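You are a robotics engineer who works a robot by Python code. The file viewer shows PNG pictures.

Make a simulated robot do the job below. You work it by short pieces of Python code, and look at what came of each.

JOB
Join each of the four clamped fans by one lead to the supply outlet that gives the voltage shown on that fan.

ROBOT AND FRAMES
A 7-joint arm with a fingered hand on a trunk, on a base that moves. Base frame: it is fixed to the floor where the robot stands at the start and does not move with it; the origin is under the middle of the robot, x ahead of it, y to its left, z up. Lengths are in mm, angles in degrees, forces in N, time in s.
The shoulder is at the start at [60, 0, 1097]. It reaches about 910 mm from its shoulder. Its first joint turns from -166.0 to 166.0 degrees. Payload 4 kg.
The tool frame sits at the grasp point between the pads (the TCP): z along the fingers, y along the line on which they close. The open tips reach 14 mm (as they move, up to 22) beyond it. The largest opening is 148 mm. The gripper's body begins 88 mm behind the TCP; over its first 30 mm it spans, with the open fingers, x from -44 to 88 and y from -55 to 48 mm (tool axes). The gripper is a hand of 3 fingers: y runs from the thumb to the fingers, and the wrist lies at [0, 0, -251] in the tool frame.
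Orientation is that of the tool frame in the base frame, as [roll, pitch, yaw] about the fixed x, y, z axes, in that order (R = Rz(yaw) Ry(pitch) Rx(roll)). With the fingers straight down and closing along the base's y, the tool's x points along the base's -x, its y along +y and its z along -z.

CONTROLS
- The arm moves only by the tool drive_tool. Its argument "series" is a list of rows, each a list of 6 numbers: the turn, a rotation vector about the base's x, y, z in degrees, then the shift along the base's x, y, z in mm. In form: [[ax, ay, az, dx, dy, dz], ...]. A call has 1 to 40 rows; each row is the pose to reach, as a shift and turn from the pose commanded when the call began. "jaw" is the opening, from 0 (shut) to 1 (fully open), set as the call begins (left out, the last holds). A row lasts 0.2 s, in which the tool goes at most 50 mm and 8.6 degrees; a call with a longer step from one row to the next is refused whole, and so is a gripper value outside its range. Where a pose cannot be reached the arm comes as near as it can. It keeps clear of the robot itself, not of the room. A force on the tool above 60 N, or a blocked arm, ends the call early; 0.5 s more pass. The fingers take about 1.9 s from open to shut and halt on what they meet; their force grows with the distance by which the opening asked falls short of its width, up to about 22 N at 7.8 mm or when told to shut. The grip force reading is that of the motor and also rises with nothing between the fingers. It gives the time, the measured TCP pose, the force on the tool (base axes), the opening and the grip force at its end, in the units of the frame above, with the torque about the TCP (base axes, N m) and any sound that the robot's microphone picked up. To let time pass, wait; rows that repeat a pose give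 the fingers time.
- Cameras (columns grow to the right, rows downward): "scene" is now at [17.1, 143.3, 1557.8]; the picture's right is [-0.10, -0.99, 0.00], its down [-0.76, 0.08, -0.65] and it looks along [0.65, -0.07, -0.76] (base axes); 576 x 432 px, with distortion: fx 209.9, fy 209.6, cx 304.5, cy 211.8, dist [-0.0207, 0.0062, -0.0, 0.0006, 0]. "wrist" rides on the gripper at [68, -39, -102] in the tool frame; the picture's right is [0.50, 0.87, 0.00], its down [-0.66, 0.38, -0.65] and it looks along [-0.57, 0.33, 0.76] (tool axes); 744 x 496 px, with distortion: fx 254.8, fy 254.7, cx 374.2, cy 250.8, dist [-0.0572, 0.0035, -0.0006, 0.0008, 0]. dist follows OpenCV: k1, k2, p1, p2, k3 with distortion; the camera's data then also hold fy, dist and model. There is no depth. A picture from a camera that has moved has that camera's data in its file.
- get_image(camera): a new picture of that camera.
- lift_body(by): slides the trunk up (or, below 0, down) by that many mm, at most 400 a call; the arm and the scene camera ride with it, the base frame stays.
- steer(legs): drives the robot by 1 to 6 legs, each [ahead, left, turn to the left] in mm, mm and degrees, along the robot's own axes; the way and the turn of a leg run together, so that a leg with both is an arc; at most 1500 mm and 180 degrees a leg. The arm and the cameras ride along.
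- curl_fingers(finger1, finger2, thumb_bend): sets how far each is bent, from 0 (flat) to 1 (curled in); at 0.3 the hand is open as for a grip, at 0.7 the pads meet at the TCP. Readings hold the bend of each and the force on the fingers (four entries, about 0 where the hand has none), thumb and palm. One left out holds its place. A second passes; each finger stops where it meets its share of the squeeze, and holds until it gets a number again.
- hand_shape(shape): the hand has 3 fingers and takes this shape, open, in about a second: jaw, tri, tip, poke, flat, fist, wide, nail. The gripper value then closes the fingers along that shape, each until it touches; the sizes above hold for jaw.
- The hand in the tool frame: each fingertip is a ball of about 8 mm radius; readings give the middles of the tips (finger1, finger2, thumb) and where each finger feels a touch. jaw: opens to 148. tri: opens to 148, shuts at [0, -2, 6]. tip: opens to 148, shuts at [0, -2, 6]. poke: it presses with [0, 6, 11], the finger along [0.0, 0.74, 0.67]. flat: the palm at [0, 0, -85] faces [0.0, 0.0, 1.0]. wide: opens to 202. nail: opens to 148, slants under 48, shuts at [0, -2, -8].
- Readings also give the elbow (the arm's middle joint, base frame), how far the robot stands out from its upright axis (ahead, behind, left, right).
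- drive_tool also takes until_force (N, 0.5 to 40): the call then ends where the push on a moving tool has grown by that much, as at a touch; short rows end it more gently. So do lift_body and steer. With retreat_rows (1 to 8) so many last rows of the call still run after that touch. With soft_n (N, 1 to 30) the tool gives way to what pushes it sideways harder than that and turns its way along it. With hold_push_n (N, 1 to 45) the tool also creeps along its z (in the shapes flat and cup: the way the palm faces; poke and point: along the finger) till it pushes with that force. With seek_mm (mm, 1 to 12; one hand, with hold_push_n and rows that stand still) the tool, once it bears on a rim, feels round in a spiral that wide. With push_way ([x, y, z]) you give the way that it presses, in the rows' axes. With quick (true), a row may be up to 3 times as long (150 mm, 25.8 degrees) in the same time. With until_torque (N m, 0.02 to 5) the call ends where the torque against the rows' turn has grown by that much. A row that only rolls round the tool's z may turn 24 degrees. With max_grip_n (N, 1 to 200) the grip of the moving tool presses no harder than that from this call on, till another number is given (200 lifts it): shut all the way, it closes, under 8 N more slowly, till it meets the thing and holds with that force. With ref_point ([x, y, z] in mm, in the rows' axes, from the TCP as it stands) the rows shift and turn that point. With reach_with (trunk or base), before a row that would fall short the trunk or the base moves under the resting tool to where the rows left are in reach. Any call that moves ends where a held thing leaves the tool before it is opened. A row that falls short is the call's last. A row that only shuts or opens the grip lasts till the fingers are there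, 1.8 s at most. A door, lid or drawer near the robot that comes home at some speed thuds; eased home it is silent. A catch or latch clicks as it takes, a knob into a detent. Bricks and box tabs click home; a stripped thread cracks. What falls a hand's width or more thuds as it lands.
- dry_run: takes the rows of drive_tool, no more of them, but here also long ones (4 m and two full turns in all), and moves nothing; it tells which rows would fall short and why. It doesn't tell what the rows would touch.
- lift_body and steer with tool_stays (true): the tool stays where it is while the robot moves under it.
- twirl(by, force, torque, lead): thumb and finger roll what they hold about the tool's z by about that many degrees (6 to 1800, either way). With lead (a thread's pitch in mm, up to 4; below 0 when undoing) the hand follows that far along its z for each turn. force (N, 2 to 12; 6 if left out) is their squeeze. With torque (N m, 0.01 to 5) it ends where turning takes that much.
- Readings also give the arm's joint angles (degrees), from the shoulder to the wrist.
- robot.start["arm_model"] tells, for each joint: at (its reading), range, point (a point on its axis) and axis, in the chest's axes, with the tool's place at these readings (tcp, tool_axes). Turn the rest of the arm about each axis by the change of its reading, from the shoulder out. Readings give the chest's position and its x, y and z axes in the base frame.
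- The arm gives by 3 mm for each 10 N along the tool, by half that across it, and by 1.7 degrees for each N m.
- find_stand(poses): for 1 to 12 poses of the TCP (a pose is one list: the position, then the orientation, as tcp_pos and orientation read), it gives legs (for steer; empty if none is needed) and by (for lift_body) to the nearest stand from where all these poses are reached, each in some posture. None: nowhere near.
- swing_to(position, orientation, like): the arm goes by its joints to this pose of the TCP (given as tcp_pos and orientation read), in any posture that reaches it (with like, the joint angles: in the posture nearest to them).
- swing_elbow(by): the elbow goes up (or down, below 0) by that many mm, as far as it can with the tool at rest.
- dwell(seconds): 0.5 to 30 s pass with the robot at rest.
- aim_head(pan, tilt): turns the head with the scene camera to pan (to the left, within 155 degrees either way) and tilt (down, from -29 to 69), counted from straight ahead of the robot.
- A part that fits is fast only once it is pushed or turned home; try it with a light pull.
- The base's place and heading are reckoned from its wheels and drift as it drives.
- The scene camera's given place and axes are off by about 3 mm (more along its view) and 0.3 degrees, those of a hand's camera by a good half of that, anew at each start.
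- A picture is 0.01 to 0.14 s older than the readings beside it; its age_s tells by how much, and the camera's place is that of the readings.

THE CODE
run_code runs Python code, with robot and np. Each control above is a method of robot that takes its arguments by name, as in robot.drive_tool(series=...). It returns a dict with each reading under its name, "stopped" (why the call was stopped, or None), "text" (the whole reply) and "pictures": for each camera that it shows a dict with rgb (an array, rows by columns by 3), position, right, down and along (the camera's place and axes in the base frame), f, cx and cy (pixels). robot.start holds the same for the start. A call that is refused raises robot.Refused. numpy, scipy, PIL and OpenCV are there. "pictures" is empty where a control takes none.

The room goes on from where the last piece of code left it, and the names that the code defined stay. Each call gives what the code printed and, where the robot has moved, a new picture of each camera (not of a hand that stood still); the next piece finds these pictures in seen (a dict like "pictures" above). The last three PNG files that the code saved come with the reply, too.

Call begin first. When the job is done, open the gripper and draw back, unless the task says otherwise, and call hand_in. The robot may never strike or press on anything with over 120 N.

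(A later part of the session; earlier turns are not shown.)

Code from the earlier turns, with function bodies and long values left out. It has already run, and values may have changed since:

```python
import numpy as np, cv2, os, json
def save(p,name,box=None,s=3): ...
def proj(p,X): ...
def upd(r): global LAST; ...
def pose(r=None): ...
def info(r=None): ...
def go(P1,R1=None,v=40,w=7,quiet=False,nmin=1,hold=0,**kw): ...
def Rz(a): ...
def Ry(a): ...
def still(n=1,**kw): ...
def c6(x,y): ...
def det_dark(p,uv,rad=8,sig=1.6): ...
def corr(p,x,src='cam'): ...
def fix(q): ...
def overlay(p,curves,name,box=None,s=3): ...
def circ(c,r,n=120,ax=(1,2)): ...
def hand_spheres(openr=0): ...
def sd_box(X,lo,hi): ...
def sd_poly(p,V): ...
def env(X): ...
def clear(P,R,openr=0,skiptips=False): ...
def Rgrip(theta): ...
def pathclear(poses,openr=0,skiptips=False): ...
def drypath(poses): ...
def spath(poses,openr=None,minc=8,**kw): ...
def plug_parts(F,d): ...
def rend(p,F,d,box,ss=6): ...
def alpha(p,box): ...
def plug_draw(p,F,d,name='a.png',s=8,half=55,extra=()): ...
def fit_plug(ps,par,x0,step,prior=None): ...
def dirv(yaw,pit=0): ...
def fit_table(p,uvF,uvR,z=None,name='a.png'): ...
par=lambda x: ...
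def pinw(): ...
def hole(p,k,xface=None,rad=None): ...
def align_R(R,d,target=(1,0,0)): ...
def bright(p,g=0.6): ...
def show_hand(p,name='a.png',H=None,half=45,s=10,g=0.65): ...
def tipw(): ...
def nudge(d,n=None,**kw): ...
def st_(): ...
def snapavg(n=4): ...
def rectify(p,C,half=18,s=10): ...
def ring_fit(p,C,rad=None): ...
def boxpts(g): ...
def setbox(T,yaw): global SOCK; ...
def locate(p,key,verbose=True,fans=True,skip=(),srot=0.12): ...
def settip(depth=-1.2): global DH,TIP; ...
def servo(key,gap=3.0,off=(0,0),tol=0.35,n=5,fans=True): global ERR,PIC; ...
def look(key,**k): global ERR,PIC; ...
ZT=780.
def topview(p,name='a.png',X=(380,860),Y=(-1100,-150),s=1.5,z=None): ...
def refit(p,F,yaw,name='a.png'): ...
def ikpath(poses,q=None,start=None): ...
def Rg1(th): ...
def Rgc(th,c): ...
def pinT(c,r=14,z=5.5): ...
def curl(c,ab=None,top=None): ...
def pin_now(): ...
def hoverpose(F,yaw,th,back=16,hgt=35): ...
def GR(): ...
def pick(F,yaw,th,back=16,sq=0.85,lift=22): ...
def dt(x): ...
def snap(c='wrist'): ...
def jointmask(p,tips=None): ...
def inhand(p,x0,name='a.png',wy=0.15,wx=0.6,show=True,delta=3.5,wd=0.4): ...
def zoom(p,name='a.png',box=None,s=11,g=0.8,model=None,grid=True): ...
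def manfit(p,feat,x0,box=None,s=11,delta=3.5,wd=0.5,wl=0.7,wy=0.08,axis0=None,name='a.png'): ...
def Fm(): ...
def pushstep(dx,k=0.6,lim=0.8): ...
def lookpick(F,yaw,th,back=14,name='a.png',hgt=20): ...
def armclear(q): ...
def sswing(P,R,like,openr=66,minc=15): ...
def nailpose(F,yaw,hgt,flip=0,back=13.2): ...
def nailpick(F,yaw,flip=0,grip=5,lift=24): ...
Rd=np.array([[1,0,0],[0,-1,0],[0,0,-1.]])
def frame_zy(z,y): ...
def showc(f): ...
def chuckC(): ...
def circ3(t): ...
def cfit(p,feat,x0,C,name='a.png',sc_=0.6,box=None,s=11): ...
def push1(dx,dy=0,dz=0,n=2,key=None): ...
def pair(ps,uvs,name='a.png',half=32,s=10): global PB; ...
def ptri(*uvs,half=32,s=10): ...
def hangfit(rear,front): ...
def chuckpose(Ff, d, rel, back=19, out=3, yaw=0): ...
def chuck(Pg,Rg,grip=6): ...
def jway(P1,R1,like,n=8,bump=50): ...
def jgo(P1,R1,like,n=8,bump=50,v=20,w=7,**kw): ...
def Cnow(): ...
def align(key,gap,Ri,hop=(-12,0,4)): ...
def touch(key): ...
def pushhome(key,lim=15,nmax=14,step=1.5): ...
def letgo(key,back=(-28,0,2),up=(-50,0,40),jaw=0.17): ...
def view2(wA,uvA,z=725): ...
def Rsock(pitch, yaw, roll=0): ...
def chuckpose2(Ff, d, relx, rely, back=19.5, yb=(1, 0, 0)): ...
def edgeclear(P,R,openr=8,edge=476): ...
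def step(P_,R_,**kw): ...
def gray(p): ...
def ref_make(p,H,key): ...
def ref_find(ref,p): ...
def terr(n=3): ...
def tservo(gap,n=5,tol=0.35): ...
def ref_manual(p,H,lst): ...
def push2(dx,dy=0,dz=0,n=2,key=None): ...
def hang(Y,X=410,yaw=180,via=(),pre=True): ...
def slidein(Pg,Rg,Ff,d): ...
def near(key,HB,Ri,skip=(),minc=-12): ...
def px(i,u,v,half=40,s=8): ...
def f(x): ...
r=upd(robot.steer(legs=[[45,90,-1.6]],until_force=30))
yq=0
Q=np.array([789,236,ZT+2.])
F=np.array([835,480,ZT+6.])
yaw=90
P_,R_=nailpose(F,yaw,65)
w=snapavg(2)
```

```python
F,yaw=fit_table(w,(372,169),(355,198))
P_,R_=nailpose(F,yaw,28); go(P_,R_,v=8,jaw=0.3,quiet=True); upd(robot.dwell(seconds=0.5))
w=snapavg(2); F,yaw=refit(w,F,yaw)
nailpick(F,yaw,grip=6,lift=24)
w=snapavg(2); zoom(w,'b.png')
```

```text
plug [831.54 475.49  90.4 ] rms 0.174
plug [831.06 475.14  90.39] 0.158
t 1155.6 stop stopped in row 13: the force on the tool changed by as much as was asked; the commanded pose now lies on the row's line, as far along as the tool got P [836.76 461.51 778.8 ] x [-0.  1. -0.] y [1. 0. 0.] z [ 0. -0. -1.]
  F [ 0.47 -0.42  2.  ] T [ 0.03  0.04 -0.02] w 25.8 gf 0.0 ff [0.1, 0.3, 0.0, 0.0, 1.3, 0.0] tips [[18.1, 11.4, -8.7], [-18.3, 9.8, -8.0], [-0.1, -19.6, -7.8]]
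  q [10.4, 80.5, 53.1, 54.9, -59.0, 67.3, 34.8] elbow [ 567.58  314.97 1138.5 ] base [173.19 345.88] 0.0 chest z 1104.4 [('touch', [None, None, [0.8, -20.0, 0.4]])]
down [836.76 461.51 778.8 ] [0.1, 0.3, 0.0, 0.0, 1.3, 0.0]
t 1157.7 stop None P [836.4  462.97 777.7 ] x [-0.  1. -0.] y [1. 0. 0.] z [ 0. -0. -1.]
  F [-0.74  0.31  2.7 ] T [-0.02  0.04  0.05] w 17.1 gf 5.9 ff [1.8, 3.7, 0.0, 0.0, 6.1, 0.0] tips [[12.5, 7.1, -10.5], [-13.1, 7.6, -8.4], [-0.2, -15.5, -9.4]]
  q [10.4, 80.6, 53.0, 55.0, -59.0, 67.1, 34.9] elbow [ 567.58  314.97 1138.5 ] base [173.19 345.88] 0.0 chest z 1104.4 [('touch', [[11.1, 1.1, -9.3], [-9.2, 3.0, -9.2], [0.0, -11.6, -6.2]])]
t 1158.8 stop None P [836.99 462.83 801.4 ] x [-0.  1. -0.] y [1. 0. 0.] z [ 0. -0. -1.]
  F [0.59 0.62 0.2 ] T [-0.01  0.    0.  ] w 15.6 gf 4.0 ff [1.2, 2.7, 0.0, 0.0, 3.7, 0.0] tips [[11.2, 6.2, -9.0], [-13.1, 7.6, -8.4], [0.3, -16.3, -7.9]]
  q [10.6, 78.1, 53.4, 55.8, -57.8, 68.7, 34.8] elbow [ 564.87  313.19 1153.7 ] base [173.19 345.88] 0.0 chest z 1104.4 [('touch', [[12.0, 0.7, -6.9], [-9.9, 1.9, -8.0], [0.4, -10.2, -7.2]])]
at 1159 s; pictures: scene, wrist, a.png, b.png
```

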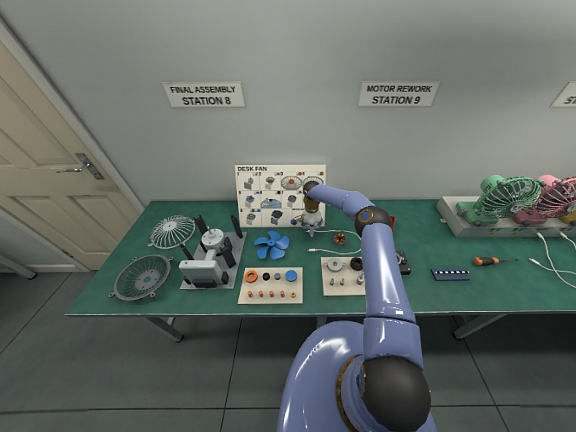

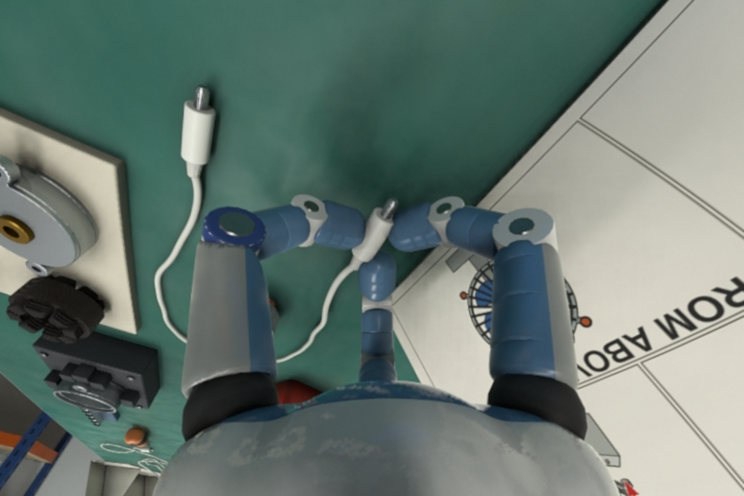

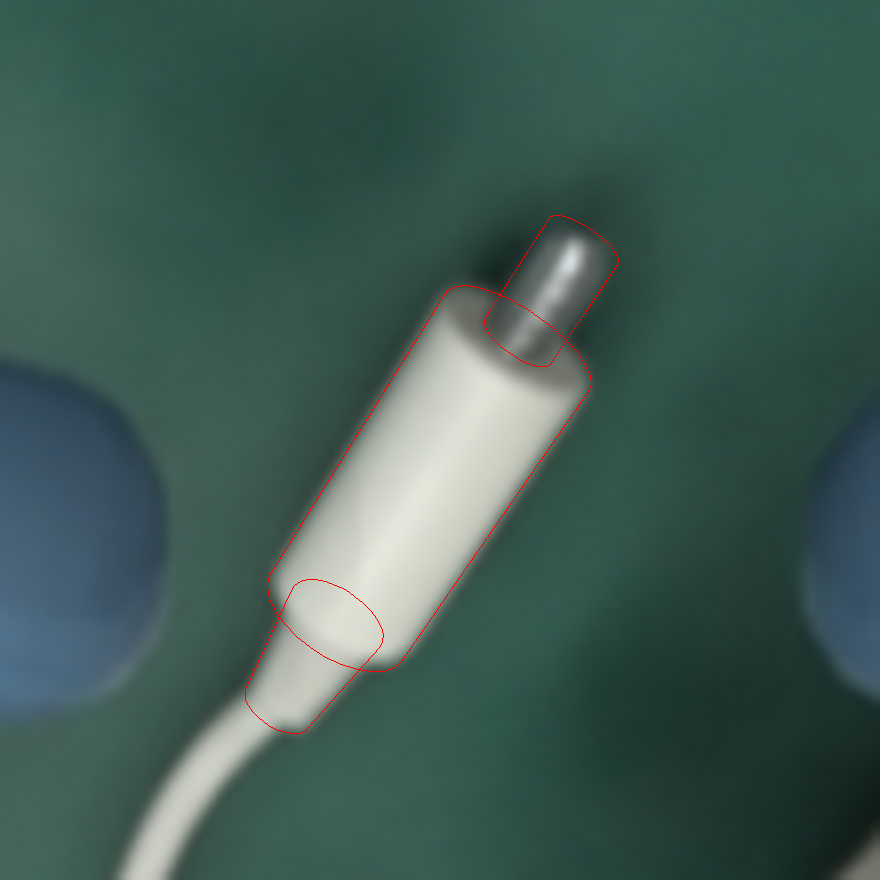

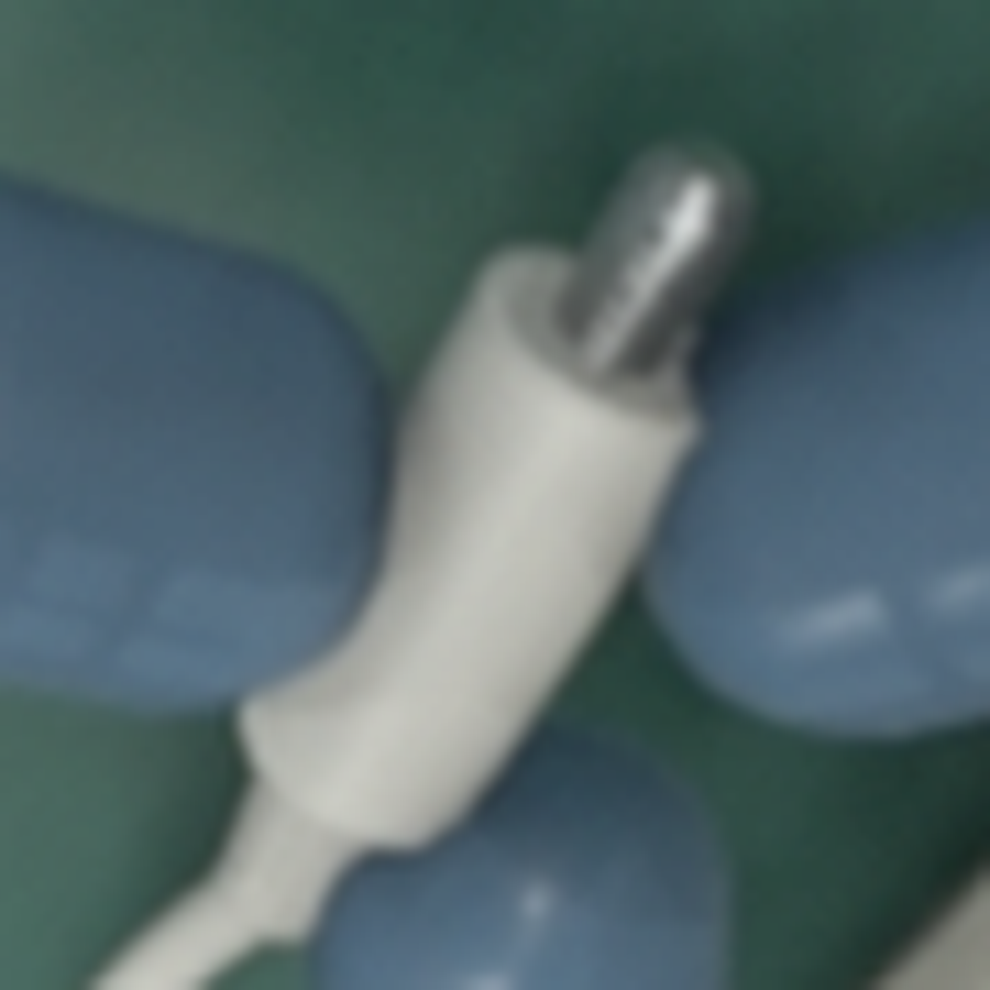

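```python
R0=pose()[1]
WP=[((838,440,850),0),((845,385,920),5),((842,325,985),15),((805,285,1055),28),((760,295,1130),40),((738,350,1205),52),((738,415,1290),62),((738,450,1390),68)]
WW=[(np.array(p,float),Ry(-a)@R0) for p,a in WP]
print(drypath(WW)); ikpath(WW)
spath(WW[:3],v=8,w=3,quiet=True); info()
sc=snap('scene'); save(sc,'a.png',box=(250,140,430,300),s=6)
```

```text
every row is in reach
[838. 440. 850.] [ 14.  73.  55.  59. -56.  72.  33.] 0.0 elbow [ 560.  294. 1183.]
[845. 385. 920.] [ 23.  65.  58.  66. -55.  71.  31.] 0.0 elbow [ 533.  251. 1232.]
[842. 325. 985.] [ 37.  55.  63.  79. -57.  62.  30.] 0.0 elbow [ 482.  202. 1285.]
[ 805.  285. 1055.] [ 57.  42.  72.  98. -58.  48.  34.] 0.0 elbow [ 391.  172. 1349.]
[ 760.  295. 1130.] [ 79.  31.  92. 113. -59.  38.  41.] 0.0 elbow [ 302.  182. 1393.]
[ 738.  350. 1205.] [ 94.  28. 115. 119. -70.  36.  58.] 0.0 elbow [ 257.  199. 1409.]
[ 738.  415. 1290.] [ 95.  24. 128. 114. -75.  41.  68.] 0.0 elbow [ 252.  227. 1421.]
[ 738.  450. 1390.] [ 92.  21. 132. 101. -71.  48.  62.] 0.0 elbow [ 258.  247. 1427.]
clear {'bench': 24.1}
t 1165.3 stop None P [840.68 324.16 985.2 ] x [-0.    1.   -0.01] y [0.97 0.   0.26] z [ 0.26 -0.01 -0.96]
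  F [-0.21 -0.24 -0.5 ] T [-0.   -0.01 -0.01] w 17.1 gf 4.5 ff [1.5, 2.6, 0.1, 0.1, 4.0, 0.0] tips [[13.5, 7.0, -9.5], [-13.1, 7.6, -8.4], [-0.5, -16.1, -9.6]]
  q [36.4, 53.8, 61.6, 78.9, -55.4, 61.5, 29.9] elbow [ 483.92  205.74 1287.  ] base [173.19 345.88] 0.0 chest z 1103.1 [('touch', [[13.0, 1.5, -7.8], [-9.4, 3.3, -8.6], [1.5, -10.2, -7.7]])]
at 1165 s; pictures: scene, wrist, a.png
```

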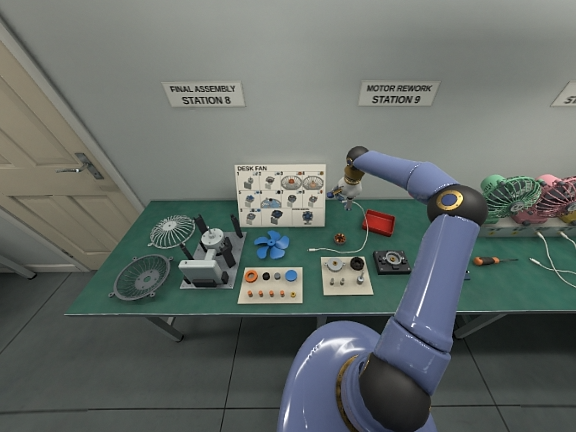

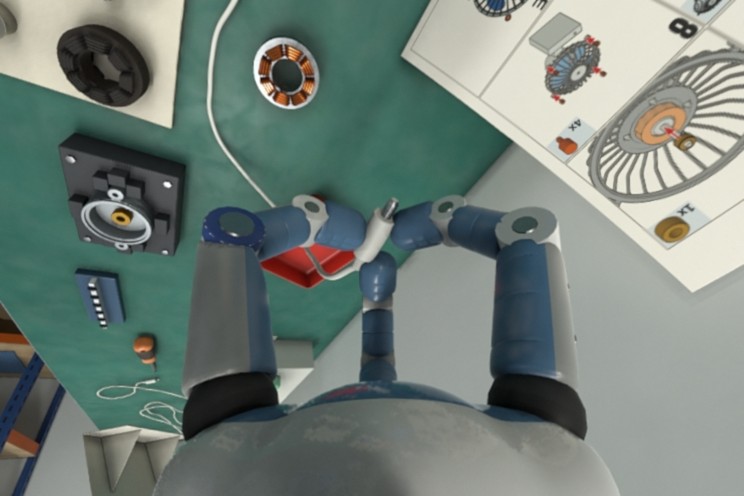

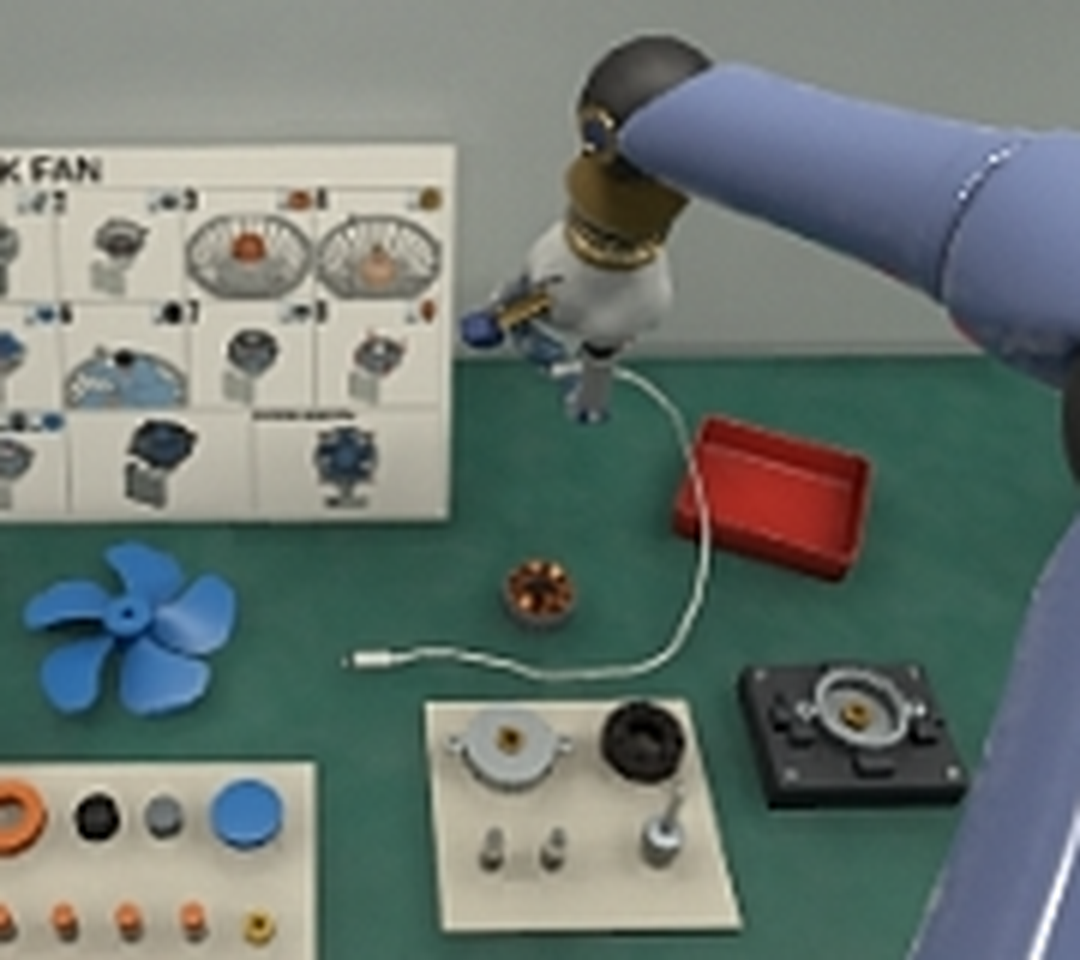

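```python
WP=[((805,325,1055),28),((765,345,1130),40),((745,395,1205),52),((742,450,1290),62),((742,490,1400),68)]
WW=[(np.array(p,float),Ry(-a)@R0) for p,a in WP]
spath(WW[:3],v=8,w=3,quiet=True); info()
sc=snap('scene'); save(sc,'a.png',box=(230,100,430,300),s=5)
```

```text
clear {}
t 1172.4 stop None P [ 745.63  396.45 1203.6 ] x [-0.  1. -0.] y [0.61 0.   0.79] z [ 0.79  0.   -0.61]
  F [ 0.28 -0.12 -0.5 ] T [ 0.   -0.02  0.02] w 17.0 gf 4.2 ff [1.5, 2.4, 0.1, 0.1, 3.6, 0.0] tips [[13.4, 6.5, -8.9], [-13.1, 7.6, -8.4], [-0.5, -16.1, -9.6]]
  q [95.3, 15.8, 115.2, 116.9, -60.3, 29.2, 57.5] elbow [ 258.76  265.36 1436.  ] base [173.19 345.88] 0.0 chest z 1103.7 [('touch', [[12.6, 0.2, -8.5], [-9.4, 1.8, -7.8], [0.9, -10.1, -8.2]])]
at 1172 s; pictures: scene, wrist, a.png
```

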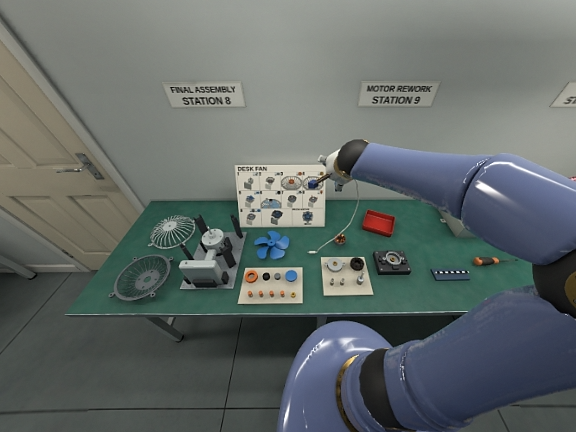

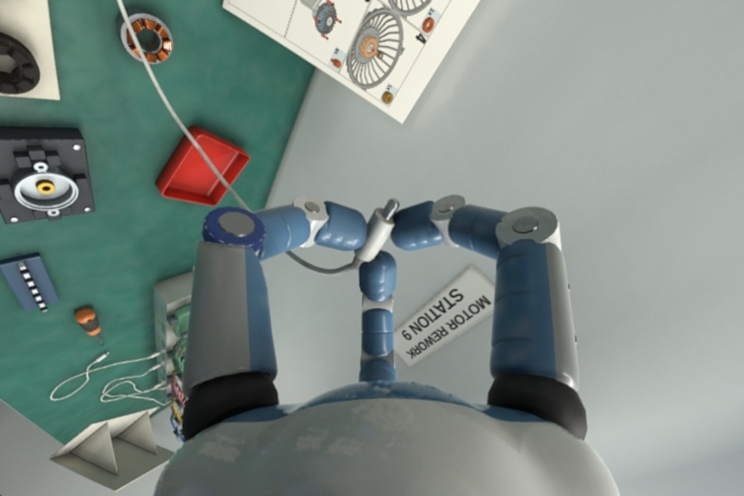

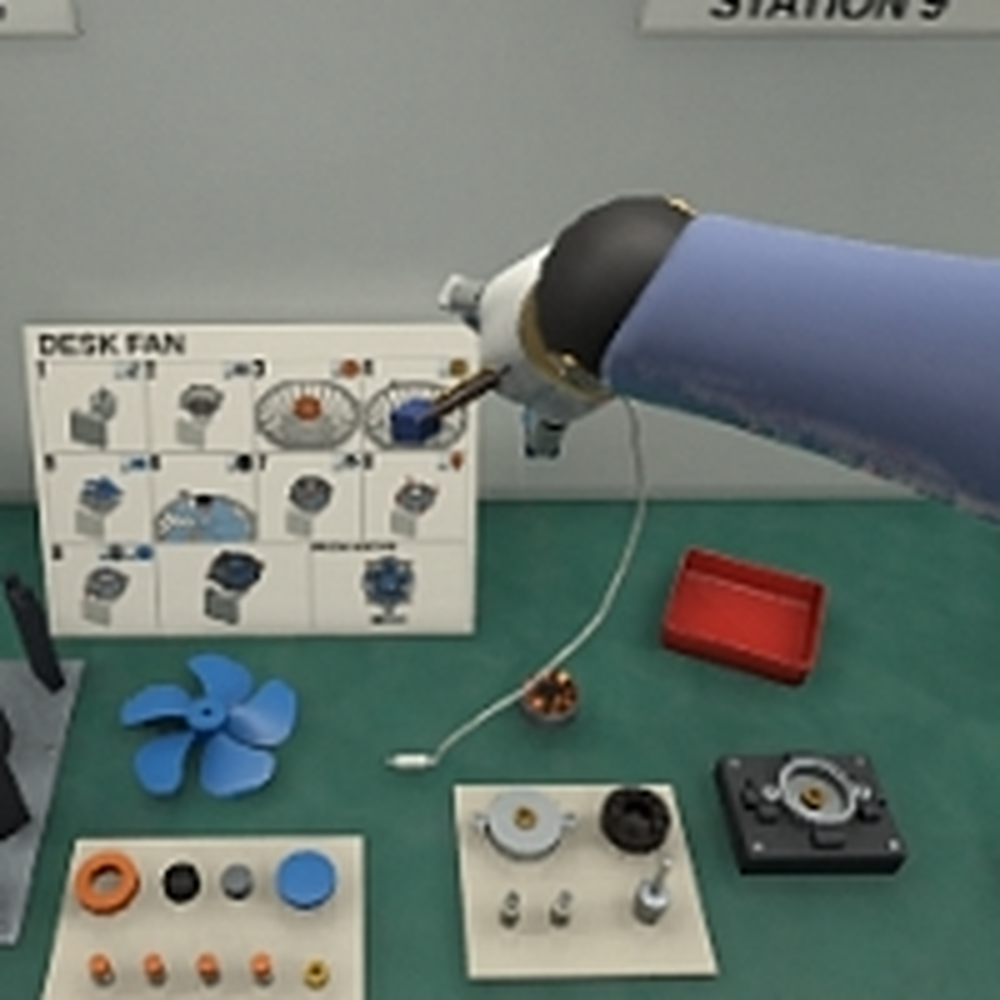

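```python
WP=[((744,465,1250),58),((742,505,1310),64),((742,505,1450),68)]
WW=[(np.array(p,float),Ry(-a)@R0) for p,a in WP]
spath(WW,v=7,w=3,quiet=True); upd(robot.dwell(seconds=1.5)); info()
sc=snap('scene'); save(sc,'a.png',box=(230,60,430,300),s=4)
```

```text
clear {}
t 1183.3 stop None P [ 742.88  506.23 1449.5 ] x [ 0.    1.   -0.01] y [0.37 0.   0.93] z [ 0.93 -0.01 -0.37]
  F [0.43 0.25 0.6 ] T [ 0.02 -0.02  0.02] w 15.1 gf 6.3 ff [2.8, 3.5, 0.1, 0.0, 5.8, 0.0] tips [[13.3, 7.6, -8.1], [-12.6, 6.5, -9.2], [-0.6, -15.0, -9.4]]
  q [84.5, 9.1, 124.7, 83.3, -56.5, 51.3, 52.3] elbow [ 265.01  315.96 1438.6 ] base [173.19 345.88] 0.0 chest z 1103.7 [('touch', [[12.3, 1.6, -5.7], [-8.9, 1.3, -4.8], [0.5, -9.7, -6.7]])]
at 1184 s; pictures: scene, wrist, a.png
```

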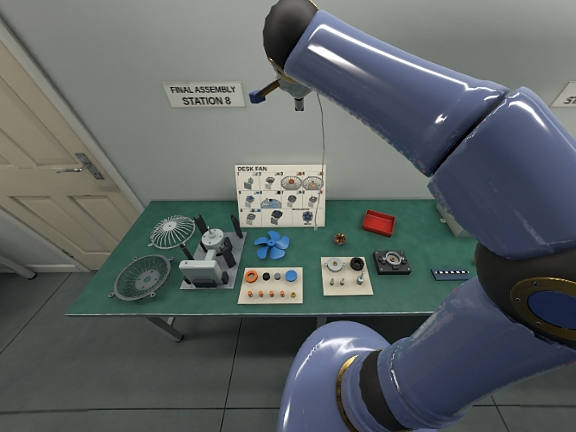

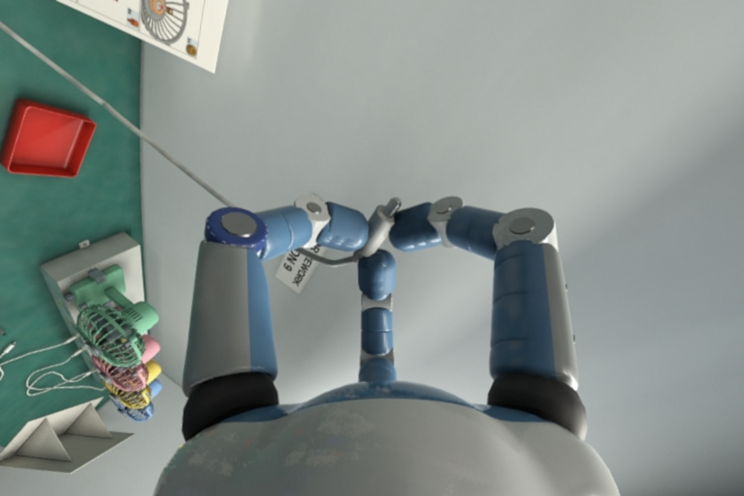

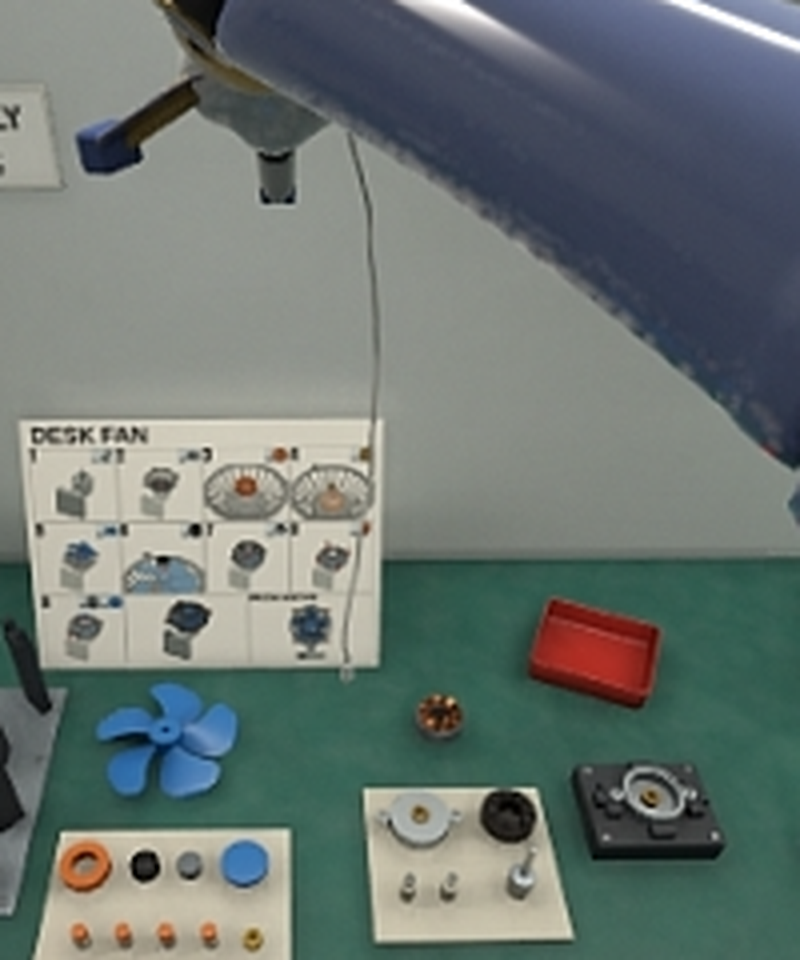

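```python
r=upd(robot.steer(legs=[[-150,-60,0]],until_force=30)); print(r['stopped'])
r=upd(robot.steer(legs=[[0,-615,0]],until_force=30)); print(r['stopped'])
upd(robot.dwell(seconds=2)); info()
sc=snap('scene'); topview(sc,'a.png',X=(450,950),Y=(-750,250),s=1.4)
```

```text
None
None
t 1203.2 stop None P [ 593.67 -169.83 1448.4 ] x [ 0.02  1.   -0.01] y [ 0.38 -0.    0.93] z [ 0.93 -0.02 -0.38]
  F [ 0.05 -0.13 -0.3 ] T [ 0.02 -0.01 -0.05] w 15.5 gf 6.0 ff [3.2, 2.9, 0.0, 0.0, 5.6, 0.1] tips [[13.3, 7.6, -8.1], [-12.6, 6.5, -9.2], [-0.6, -15.0, -9.4]]
  q [84.4, 9.1, 124.7, 83.2, -56.4, 51.4, 52.3] elbow [ 114.38 -352.22 1440.  ] base [  24.63 -317.96] -0.7 chest z 1105.2 [('touch', [[12.1, -0.5, -6.0], [-8.2, 0.6, -5.4], [0.6, -10.3, -5.9]])]
at 1203 s; pictures: scene, wrist, a.png
```

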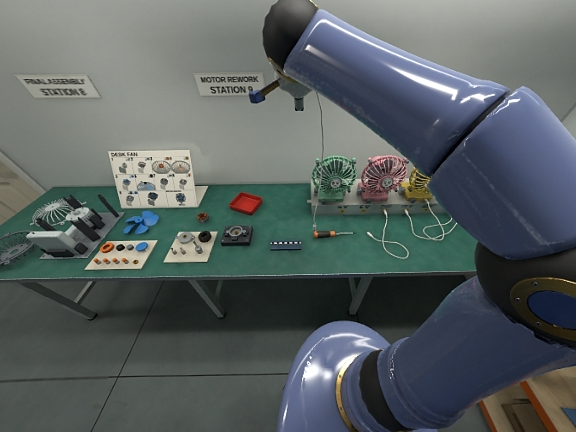

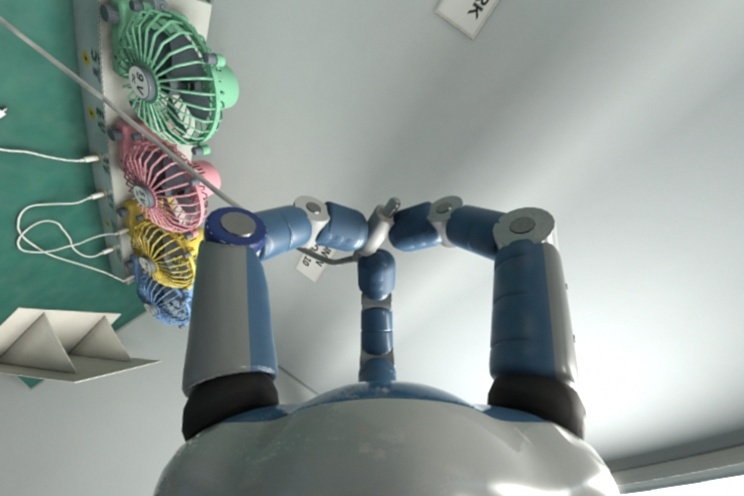

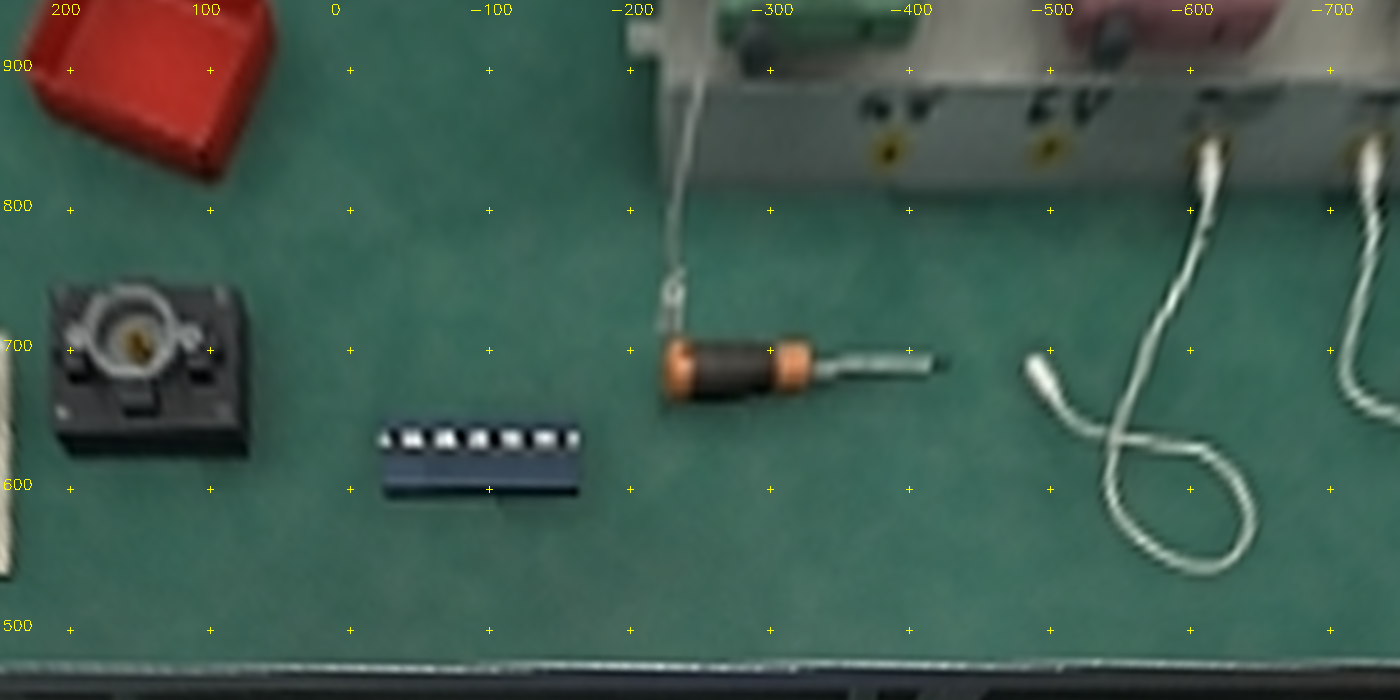

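```python
WP=[((700,-20,1440),68,90),((748,55,1385),66,90),((745,35,1335),62,90),((730,-40,1260),55,90),((690,-120,1170),42,90),((620,-180,1085),25,105),((535,-285,970),8,145),((480,-335,880),0,175)]
WW=[(np.array(p,float),Ry(-a)@Rz(y)@Rd) for p,a,y in WP]
print(drypath(WW)); ikpath(WW)
spath(WW[:2],v=10,w=3,quiet=True); upd(robot.dwell(seconds=2)); info()
sc=snap('scene'); save(sc,'a.png',box=(180,60,400,300),s=4)
```

```text
would fall short: row 3, 4 (row 3: the arm is stretched; short by 58.0 mm and 1.0 degrees; another posture of the arm reaches the last pose; with reach_with the robot looks for a place from which the rows are in reach)
[ 700.  -20. 1440.] [126. -34. 141.  36. -10.  54.  33.] 0.0 elbow [ 229. -167. 1369.]
[ 748.   55. 1385.] [134. -52. 141.  13.  -3.  59.  36.] 17.9 elbow [ 299. -138. 1290.]
[ 745.   35. 1335.] [136. -54. 142.  13.  -0.  63.  35.] 0.7 elbow [ 307. -140. 1282.]
[ 730.  -40. 1260.] [125. -34. 140.  62.  -5.  40.  32.] 0.0 elbow [ 225. -163. 1368.]
[ 690. -120. 1170.] [130. -26. 145.  82.  -1.  37.  23.] 0.0 elbow [ 211. -205. 1396.]
[ 620. -180. 1085.] [135. -22. 147.  95.   8.  42.  -4.] 0.0 elbow [ 207. -230. 1407.]
[ 535. -285.  970.] [147. -24. 147. 111.  19.  42. -66.] 0.0 elbow [ 233. -251. 1401.]
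[ 480. -335.  880.] [ 153.  -33.  147.  119.   30.   36. -113.] 0.0 elbow [ 279. -250. 1372.]
NOT MOVED {} would fall short: row 3 (row 3: the arm is stretched; short by 58.0 mm and 1.0 degrees; no clear posture reaches the last pose from here; it does with the base 71.0 mm ahead and 71.0 to the left; it does with the tool turned by [16.0, -16.0, 19.0] degrees about the base axes; with reach_with the robot looks for a place from which the rows are in reach)
Traceback (most recent call last):
  File "code218", line 4, in <module>
    spath(WW[:2],v=10,w=3,quiet=True); upd(robot.dwell(seconds=2)); info()
    ~~~~~^^^^^^^^^^^^^^^^^^^^^^^^^^^^
  File "code40", line 19, in spath
    print('NOT MOVED',m,d);raise RuntimeError('path')
                           ^^^^^^^^^^^^^^^^^^^^^^^^^^
RuntimeError: path
at 1203 s; pictures: scene, wrist
```

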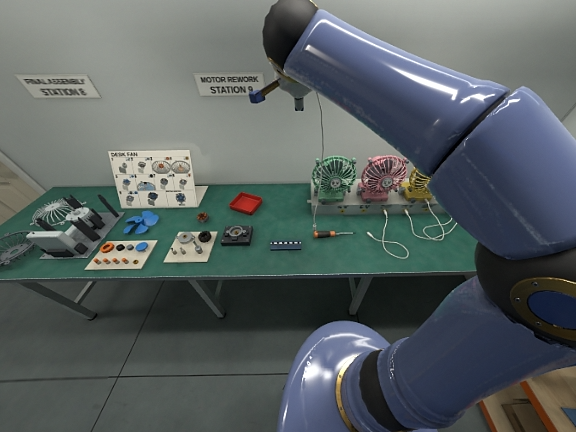

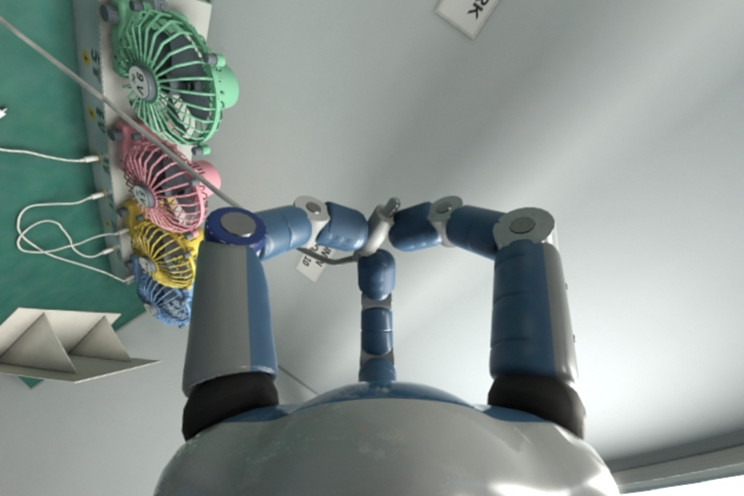

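```python
r=upd(robot.steer(legs=[[10,120,0.7]],until_force=30)); print(r['stopped'])
r=upd(robot.swing_elbow(by=-60)); info()
print(drypath(WW)); ikpath(WW)
```

```text
None
t 1208.2 stop None P [ 601.28  -43.92 1448.4 ] x [ 0.01  1.   -0.01] y [0.37 0.   0.93] z [ 0.93 -0.01 -0.37]
  F [ 0.06  0.41 -0.8 ] T [ 0.02 -0.01 -0.03] w 15.5 gf 6.4 ff [3.1, 2.7, 0.0, 0.0, 5.2, 0.0] tips [[13.3, 7.6, -8.1], [-12.6, 6.5, -9.2], [-0.6, -15.0, -9.4]]
  q [40.9, 37.2, 121.1, 83.2, -96.5, 82.9, 60.3] elbow [ 258.75 -303.56 1384.1 ] base [  30.51 -201.2 ] 0.1 chest z 1104.8 [('touch', [[11.6, 0.2, -6.5], [-8.9, 0.5, -6.0], [1.6, -9.2, -7.6]])]
every row is in reach
[ 700.  -20. 1440.] [  20.   43.  105.   64. -104.   78.   52.] 0.0 elbow [ 313. -247. 1359.]
[ 748.   55. 1385.] [   1.   50.   94.   51. -112.   76.   52.] 0.0 elbow [ 348. -170. 1325.]
[ 745.   35. 1335.] [   9.   52.   96.   63. -110.   77.   57.] 0.0 elbow [ 357. -209. 1317.]
[ 730.  -40. 1260.] [  27.   56.  102.   81. -105.   77.   61.] 0.0 elbow [ 354. -297. 1300.]
[ 690. -120. 1170.] [ 42.  62. 106.  94. -96.  80.  59.] 0.0 elbow [ 335. -372. 1270.]
[ 620. -180. 1085.] [ 52.  69. 107. 103. -86.  86.  40.] 0.0 elbow [ 312. -424. 1238.]
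[ 535. -285.  970.] [ 67.  80. 102. 112. -82.  91.  -9.] 0.0 elbow [ 254. -493. 1170.]
[ 480. -335.  880.] [ 75.  87.  93. 116. -87.  91. -44.] 0.0 elbow [ 212. -519. 1121.]
at 1209 s; pictures: scene, wrist
```

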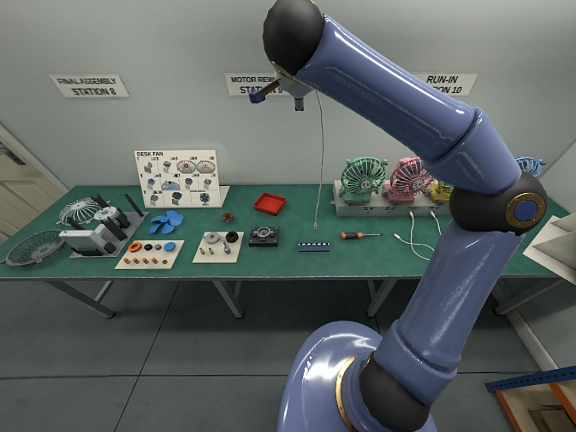

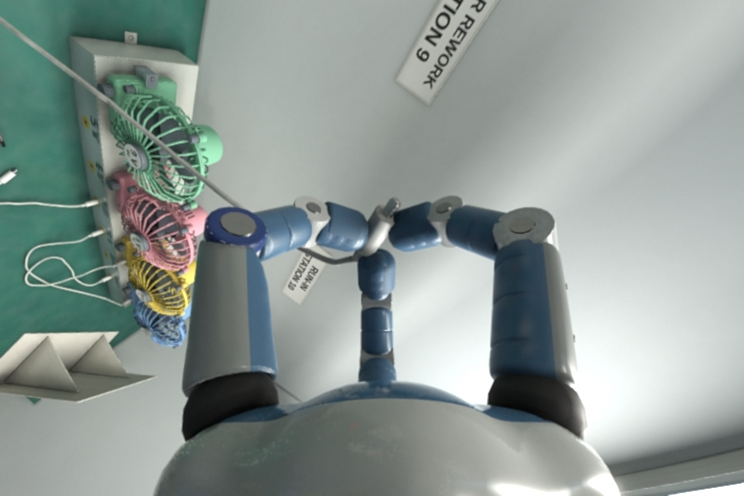

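```python
spath(WW[:2],v=10,w=3,quiet=True); upd(robot.dwell(seconds=2))
sc=snap('scene'); save(sc,'a.png',box=(200,150,380,290),s=5)
spath(WW[2:5],v=8,w=3,quiet=True); info()
sc=snap('scene'); save(sc,'b.png',box=(200,130,400,290),s=5)
```

```text
clear {}
clear {}
t 1225.8 stop None P [ 688.57 -121.93 1170.6 ] x [0. 1. 0.] y [ 0.74 -0.    0.67] z [ 0.67 -0.   -0.74]
  F [0.39 0.92 0.  ] T [0.02 0.   0.  ] w 14.3 gf 5.9 ff [3.3, 2.8, 0.0, 0.0, 6.2, 0.0] tips [[11.8, 7.1, -8.6], [-12.6, 6.5, -9.2], [-0.6, -15.0, -9.4]]
  q [43.3, 57.6, 102.3, 94.7, -92.3, 74.9, 59.7] elbow [ 320.46 -372.71 1295.9 ] base [  30.51 -201.2 ] 0.1 chest z 1104.3 [('touch', [[12.3, 1.0, -5.8], [-9.0, -0.5, -3.1], [0.8, -10.0, -4.9]])]
at 1226 s; pictures: scene, wrist, a.png, b.png
```

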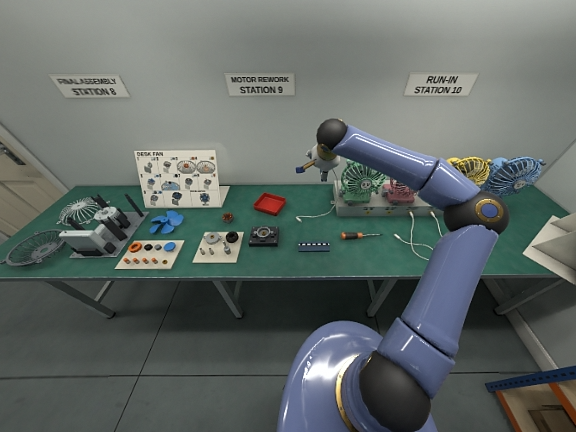

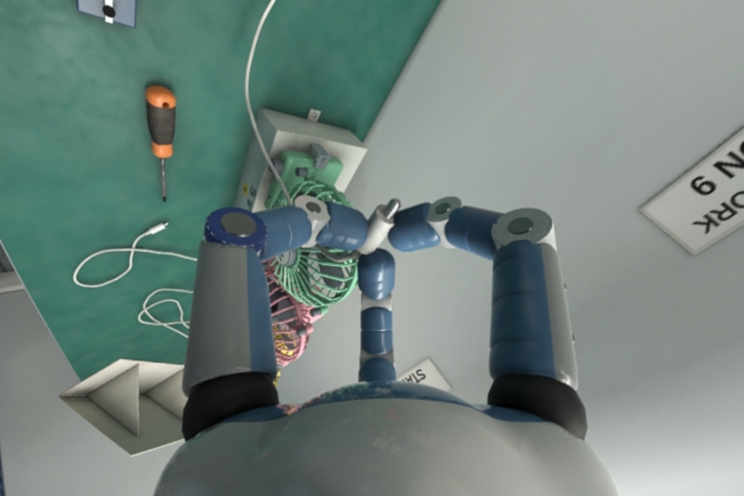

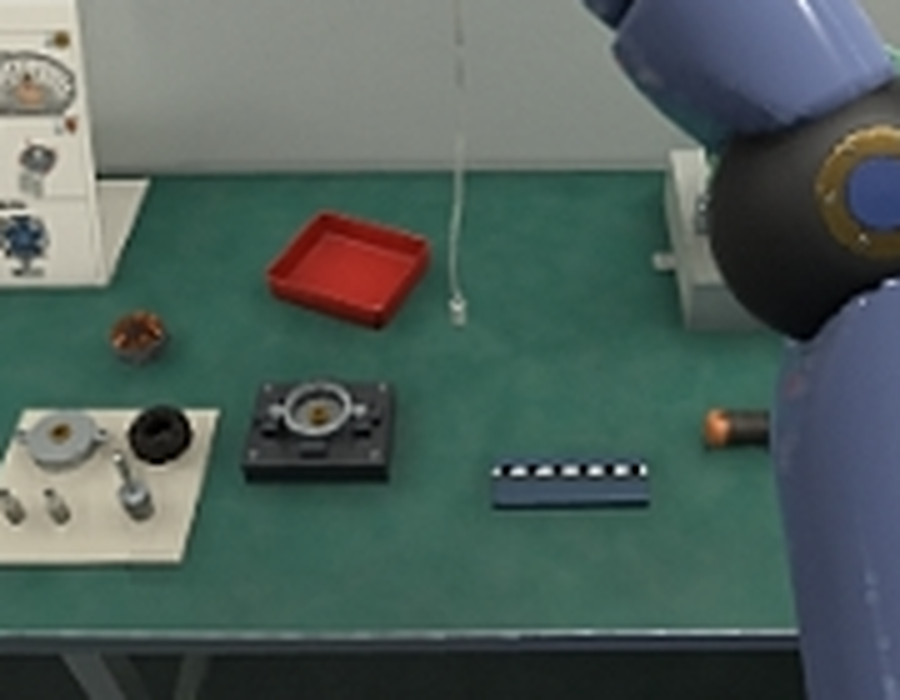

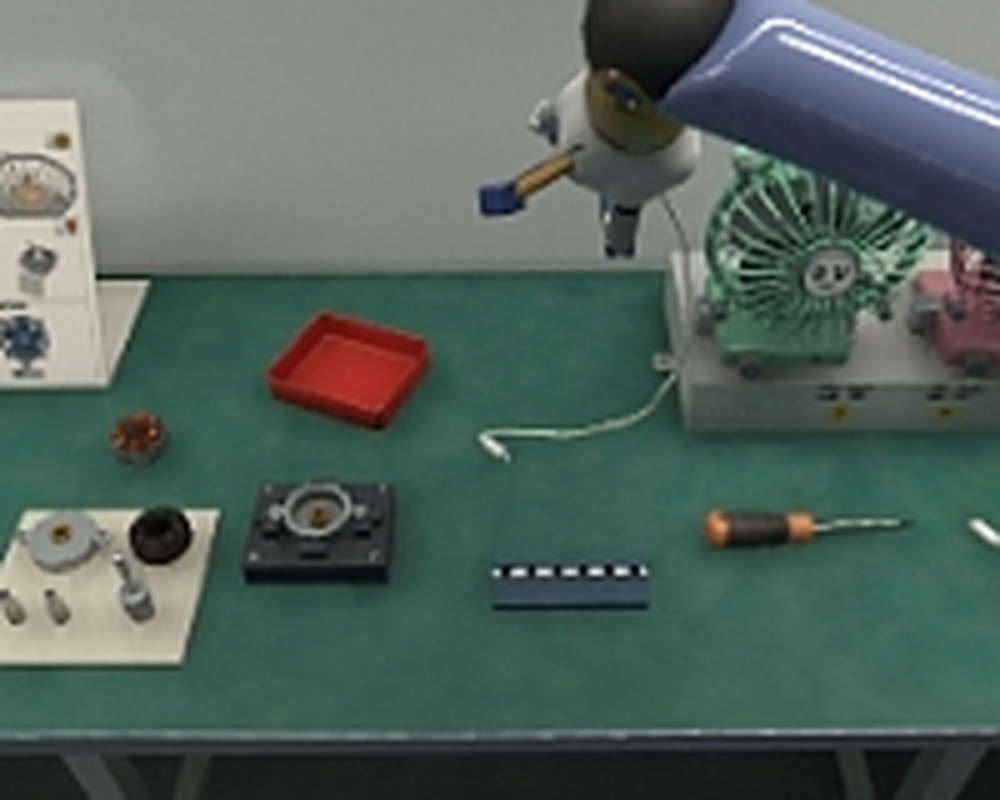

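```python
WP=[((590,-135,1095),25,110),((515,-210,985),8,150)]
WW=[(np.array(p,float),Ry(-a)@Rz(y)@Rd) for p,a,y in WP]
spath(WW,v=8,w=3,quiet=True); info()
sc=snap('scene'); save(sc,'b.png',box=(220,150,420,310),s=5)
w=snap(); topview(w,'a.png',X=(400,900),Y=(-550,100),s=1.6)
```

```text
clear {}
t 1233.5 stop None P [ 515.37 -207.86  986.2 ] x [-0.86  0.5  -0.11] y [0.49 0.87 0.07] z [ 0.13 -0.   -0.99]
  F [-0.24  0.21  0.5 ] T [ 0.02 -0.01 -0.02] w 14.2 gf 6.2 ff [3.3, 3.0, 0.0, 0.0, 6.3, 0.0] tips [[11.8, 7.1, -8.6], [-12.6, 6.5, -9.2], [-0.6, -15.0, -9.4]]
  q [60.1, 73.7, 101.5, 116.6, -76.8, 88.6, -1.7] elbow [ 283.81 -465.03 1205.3 ] base [  30.6  -201.24] 0.1 chest z 1104.2 [('touch', [[11.3, 0.0, -6.3], [-8.8, 0.5, -2.7], [1.9, -10.2, -5.5]])]
at 1233 s; pictures: scene, wrist, b.png, a.png
```

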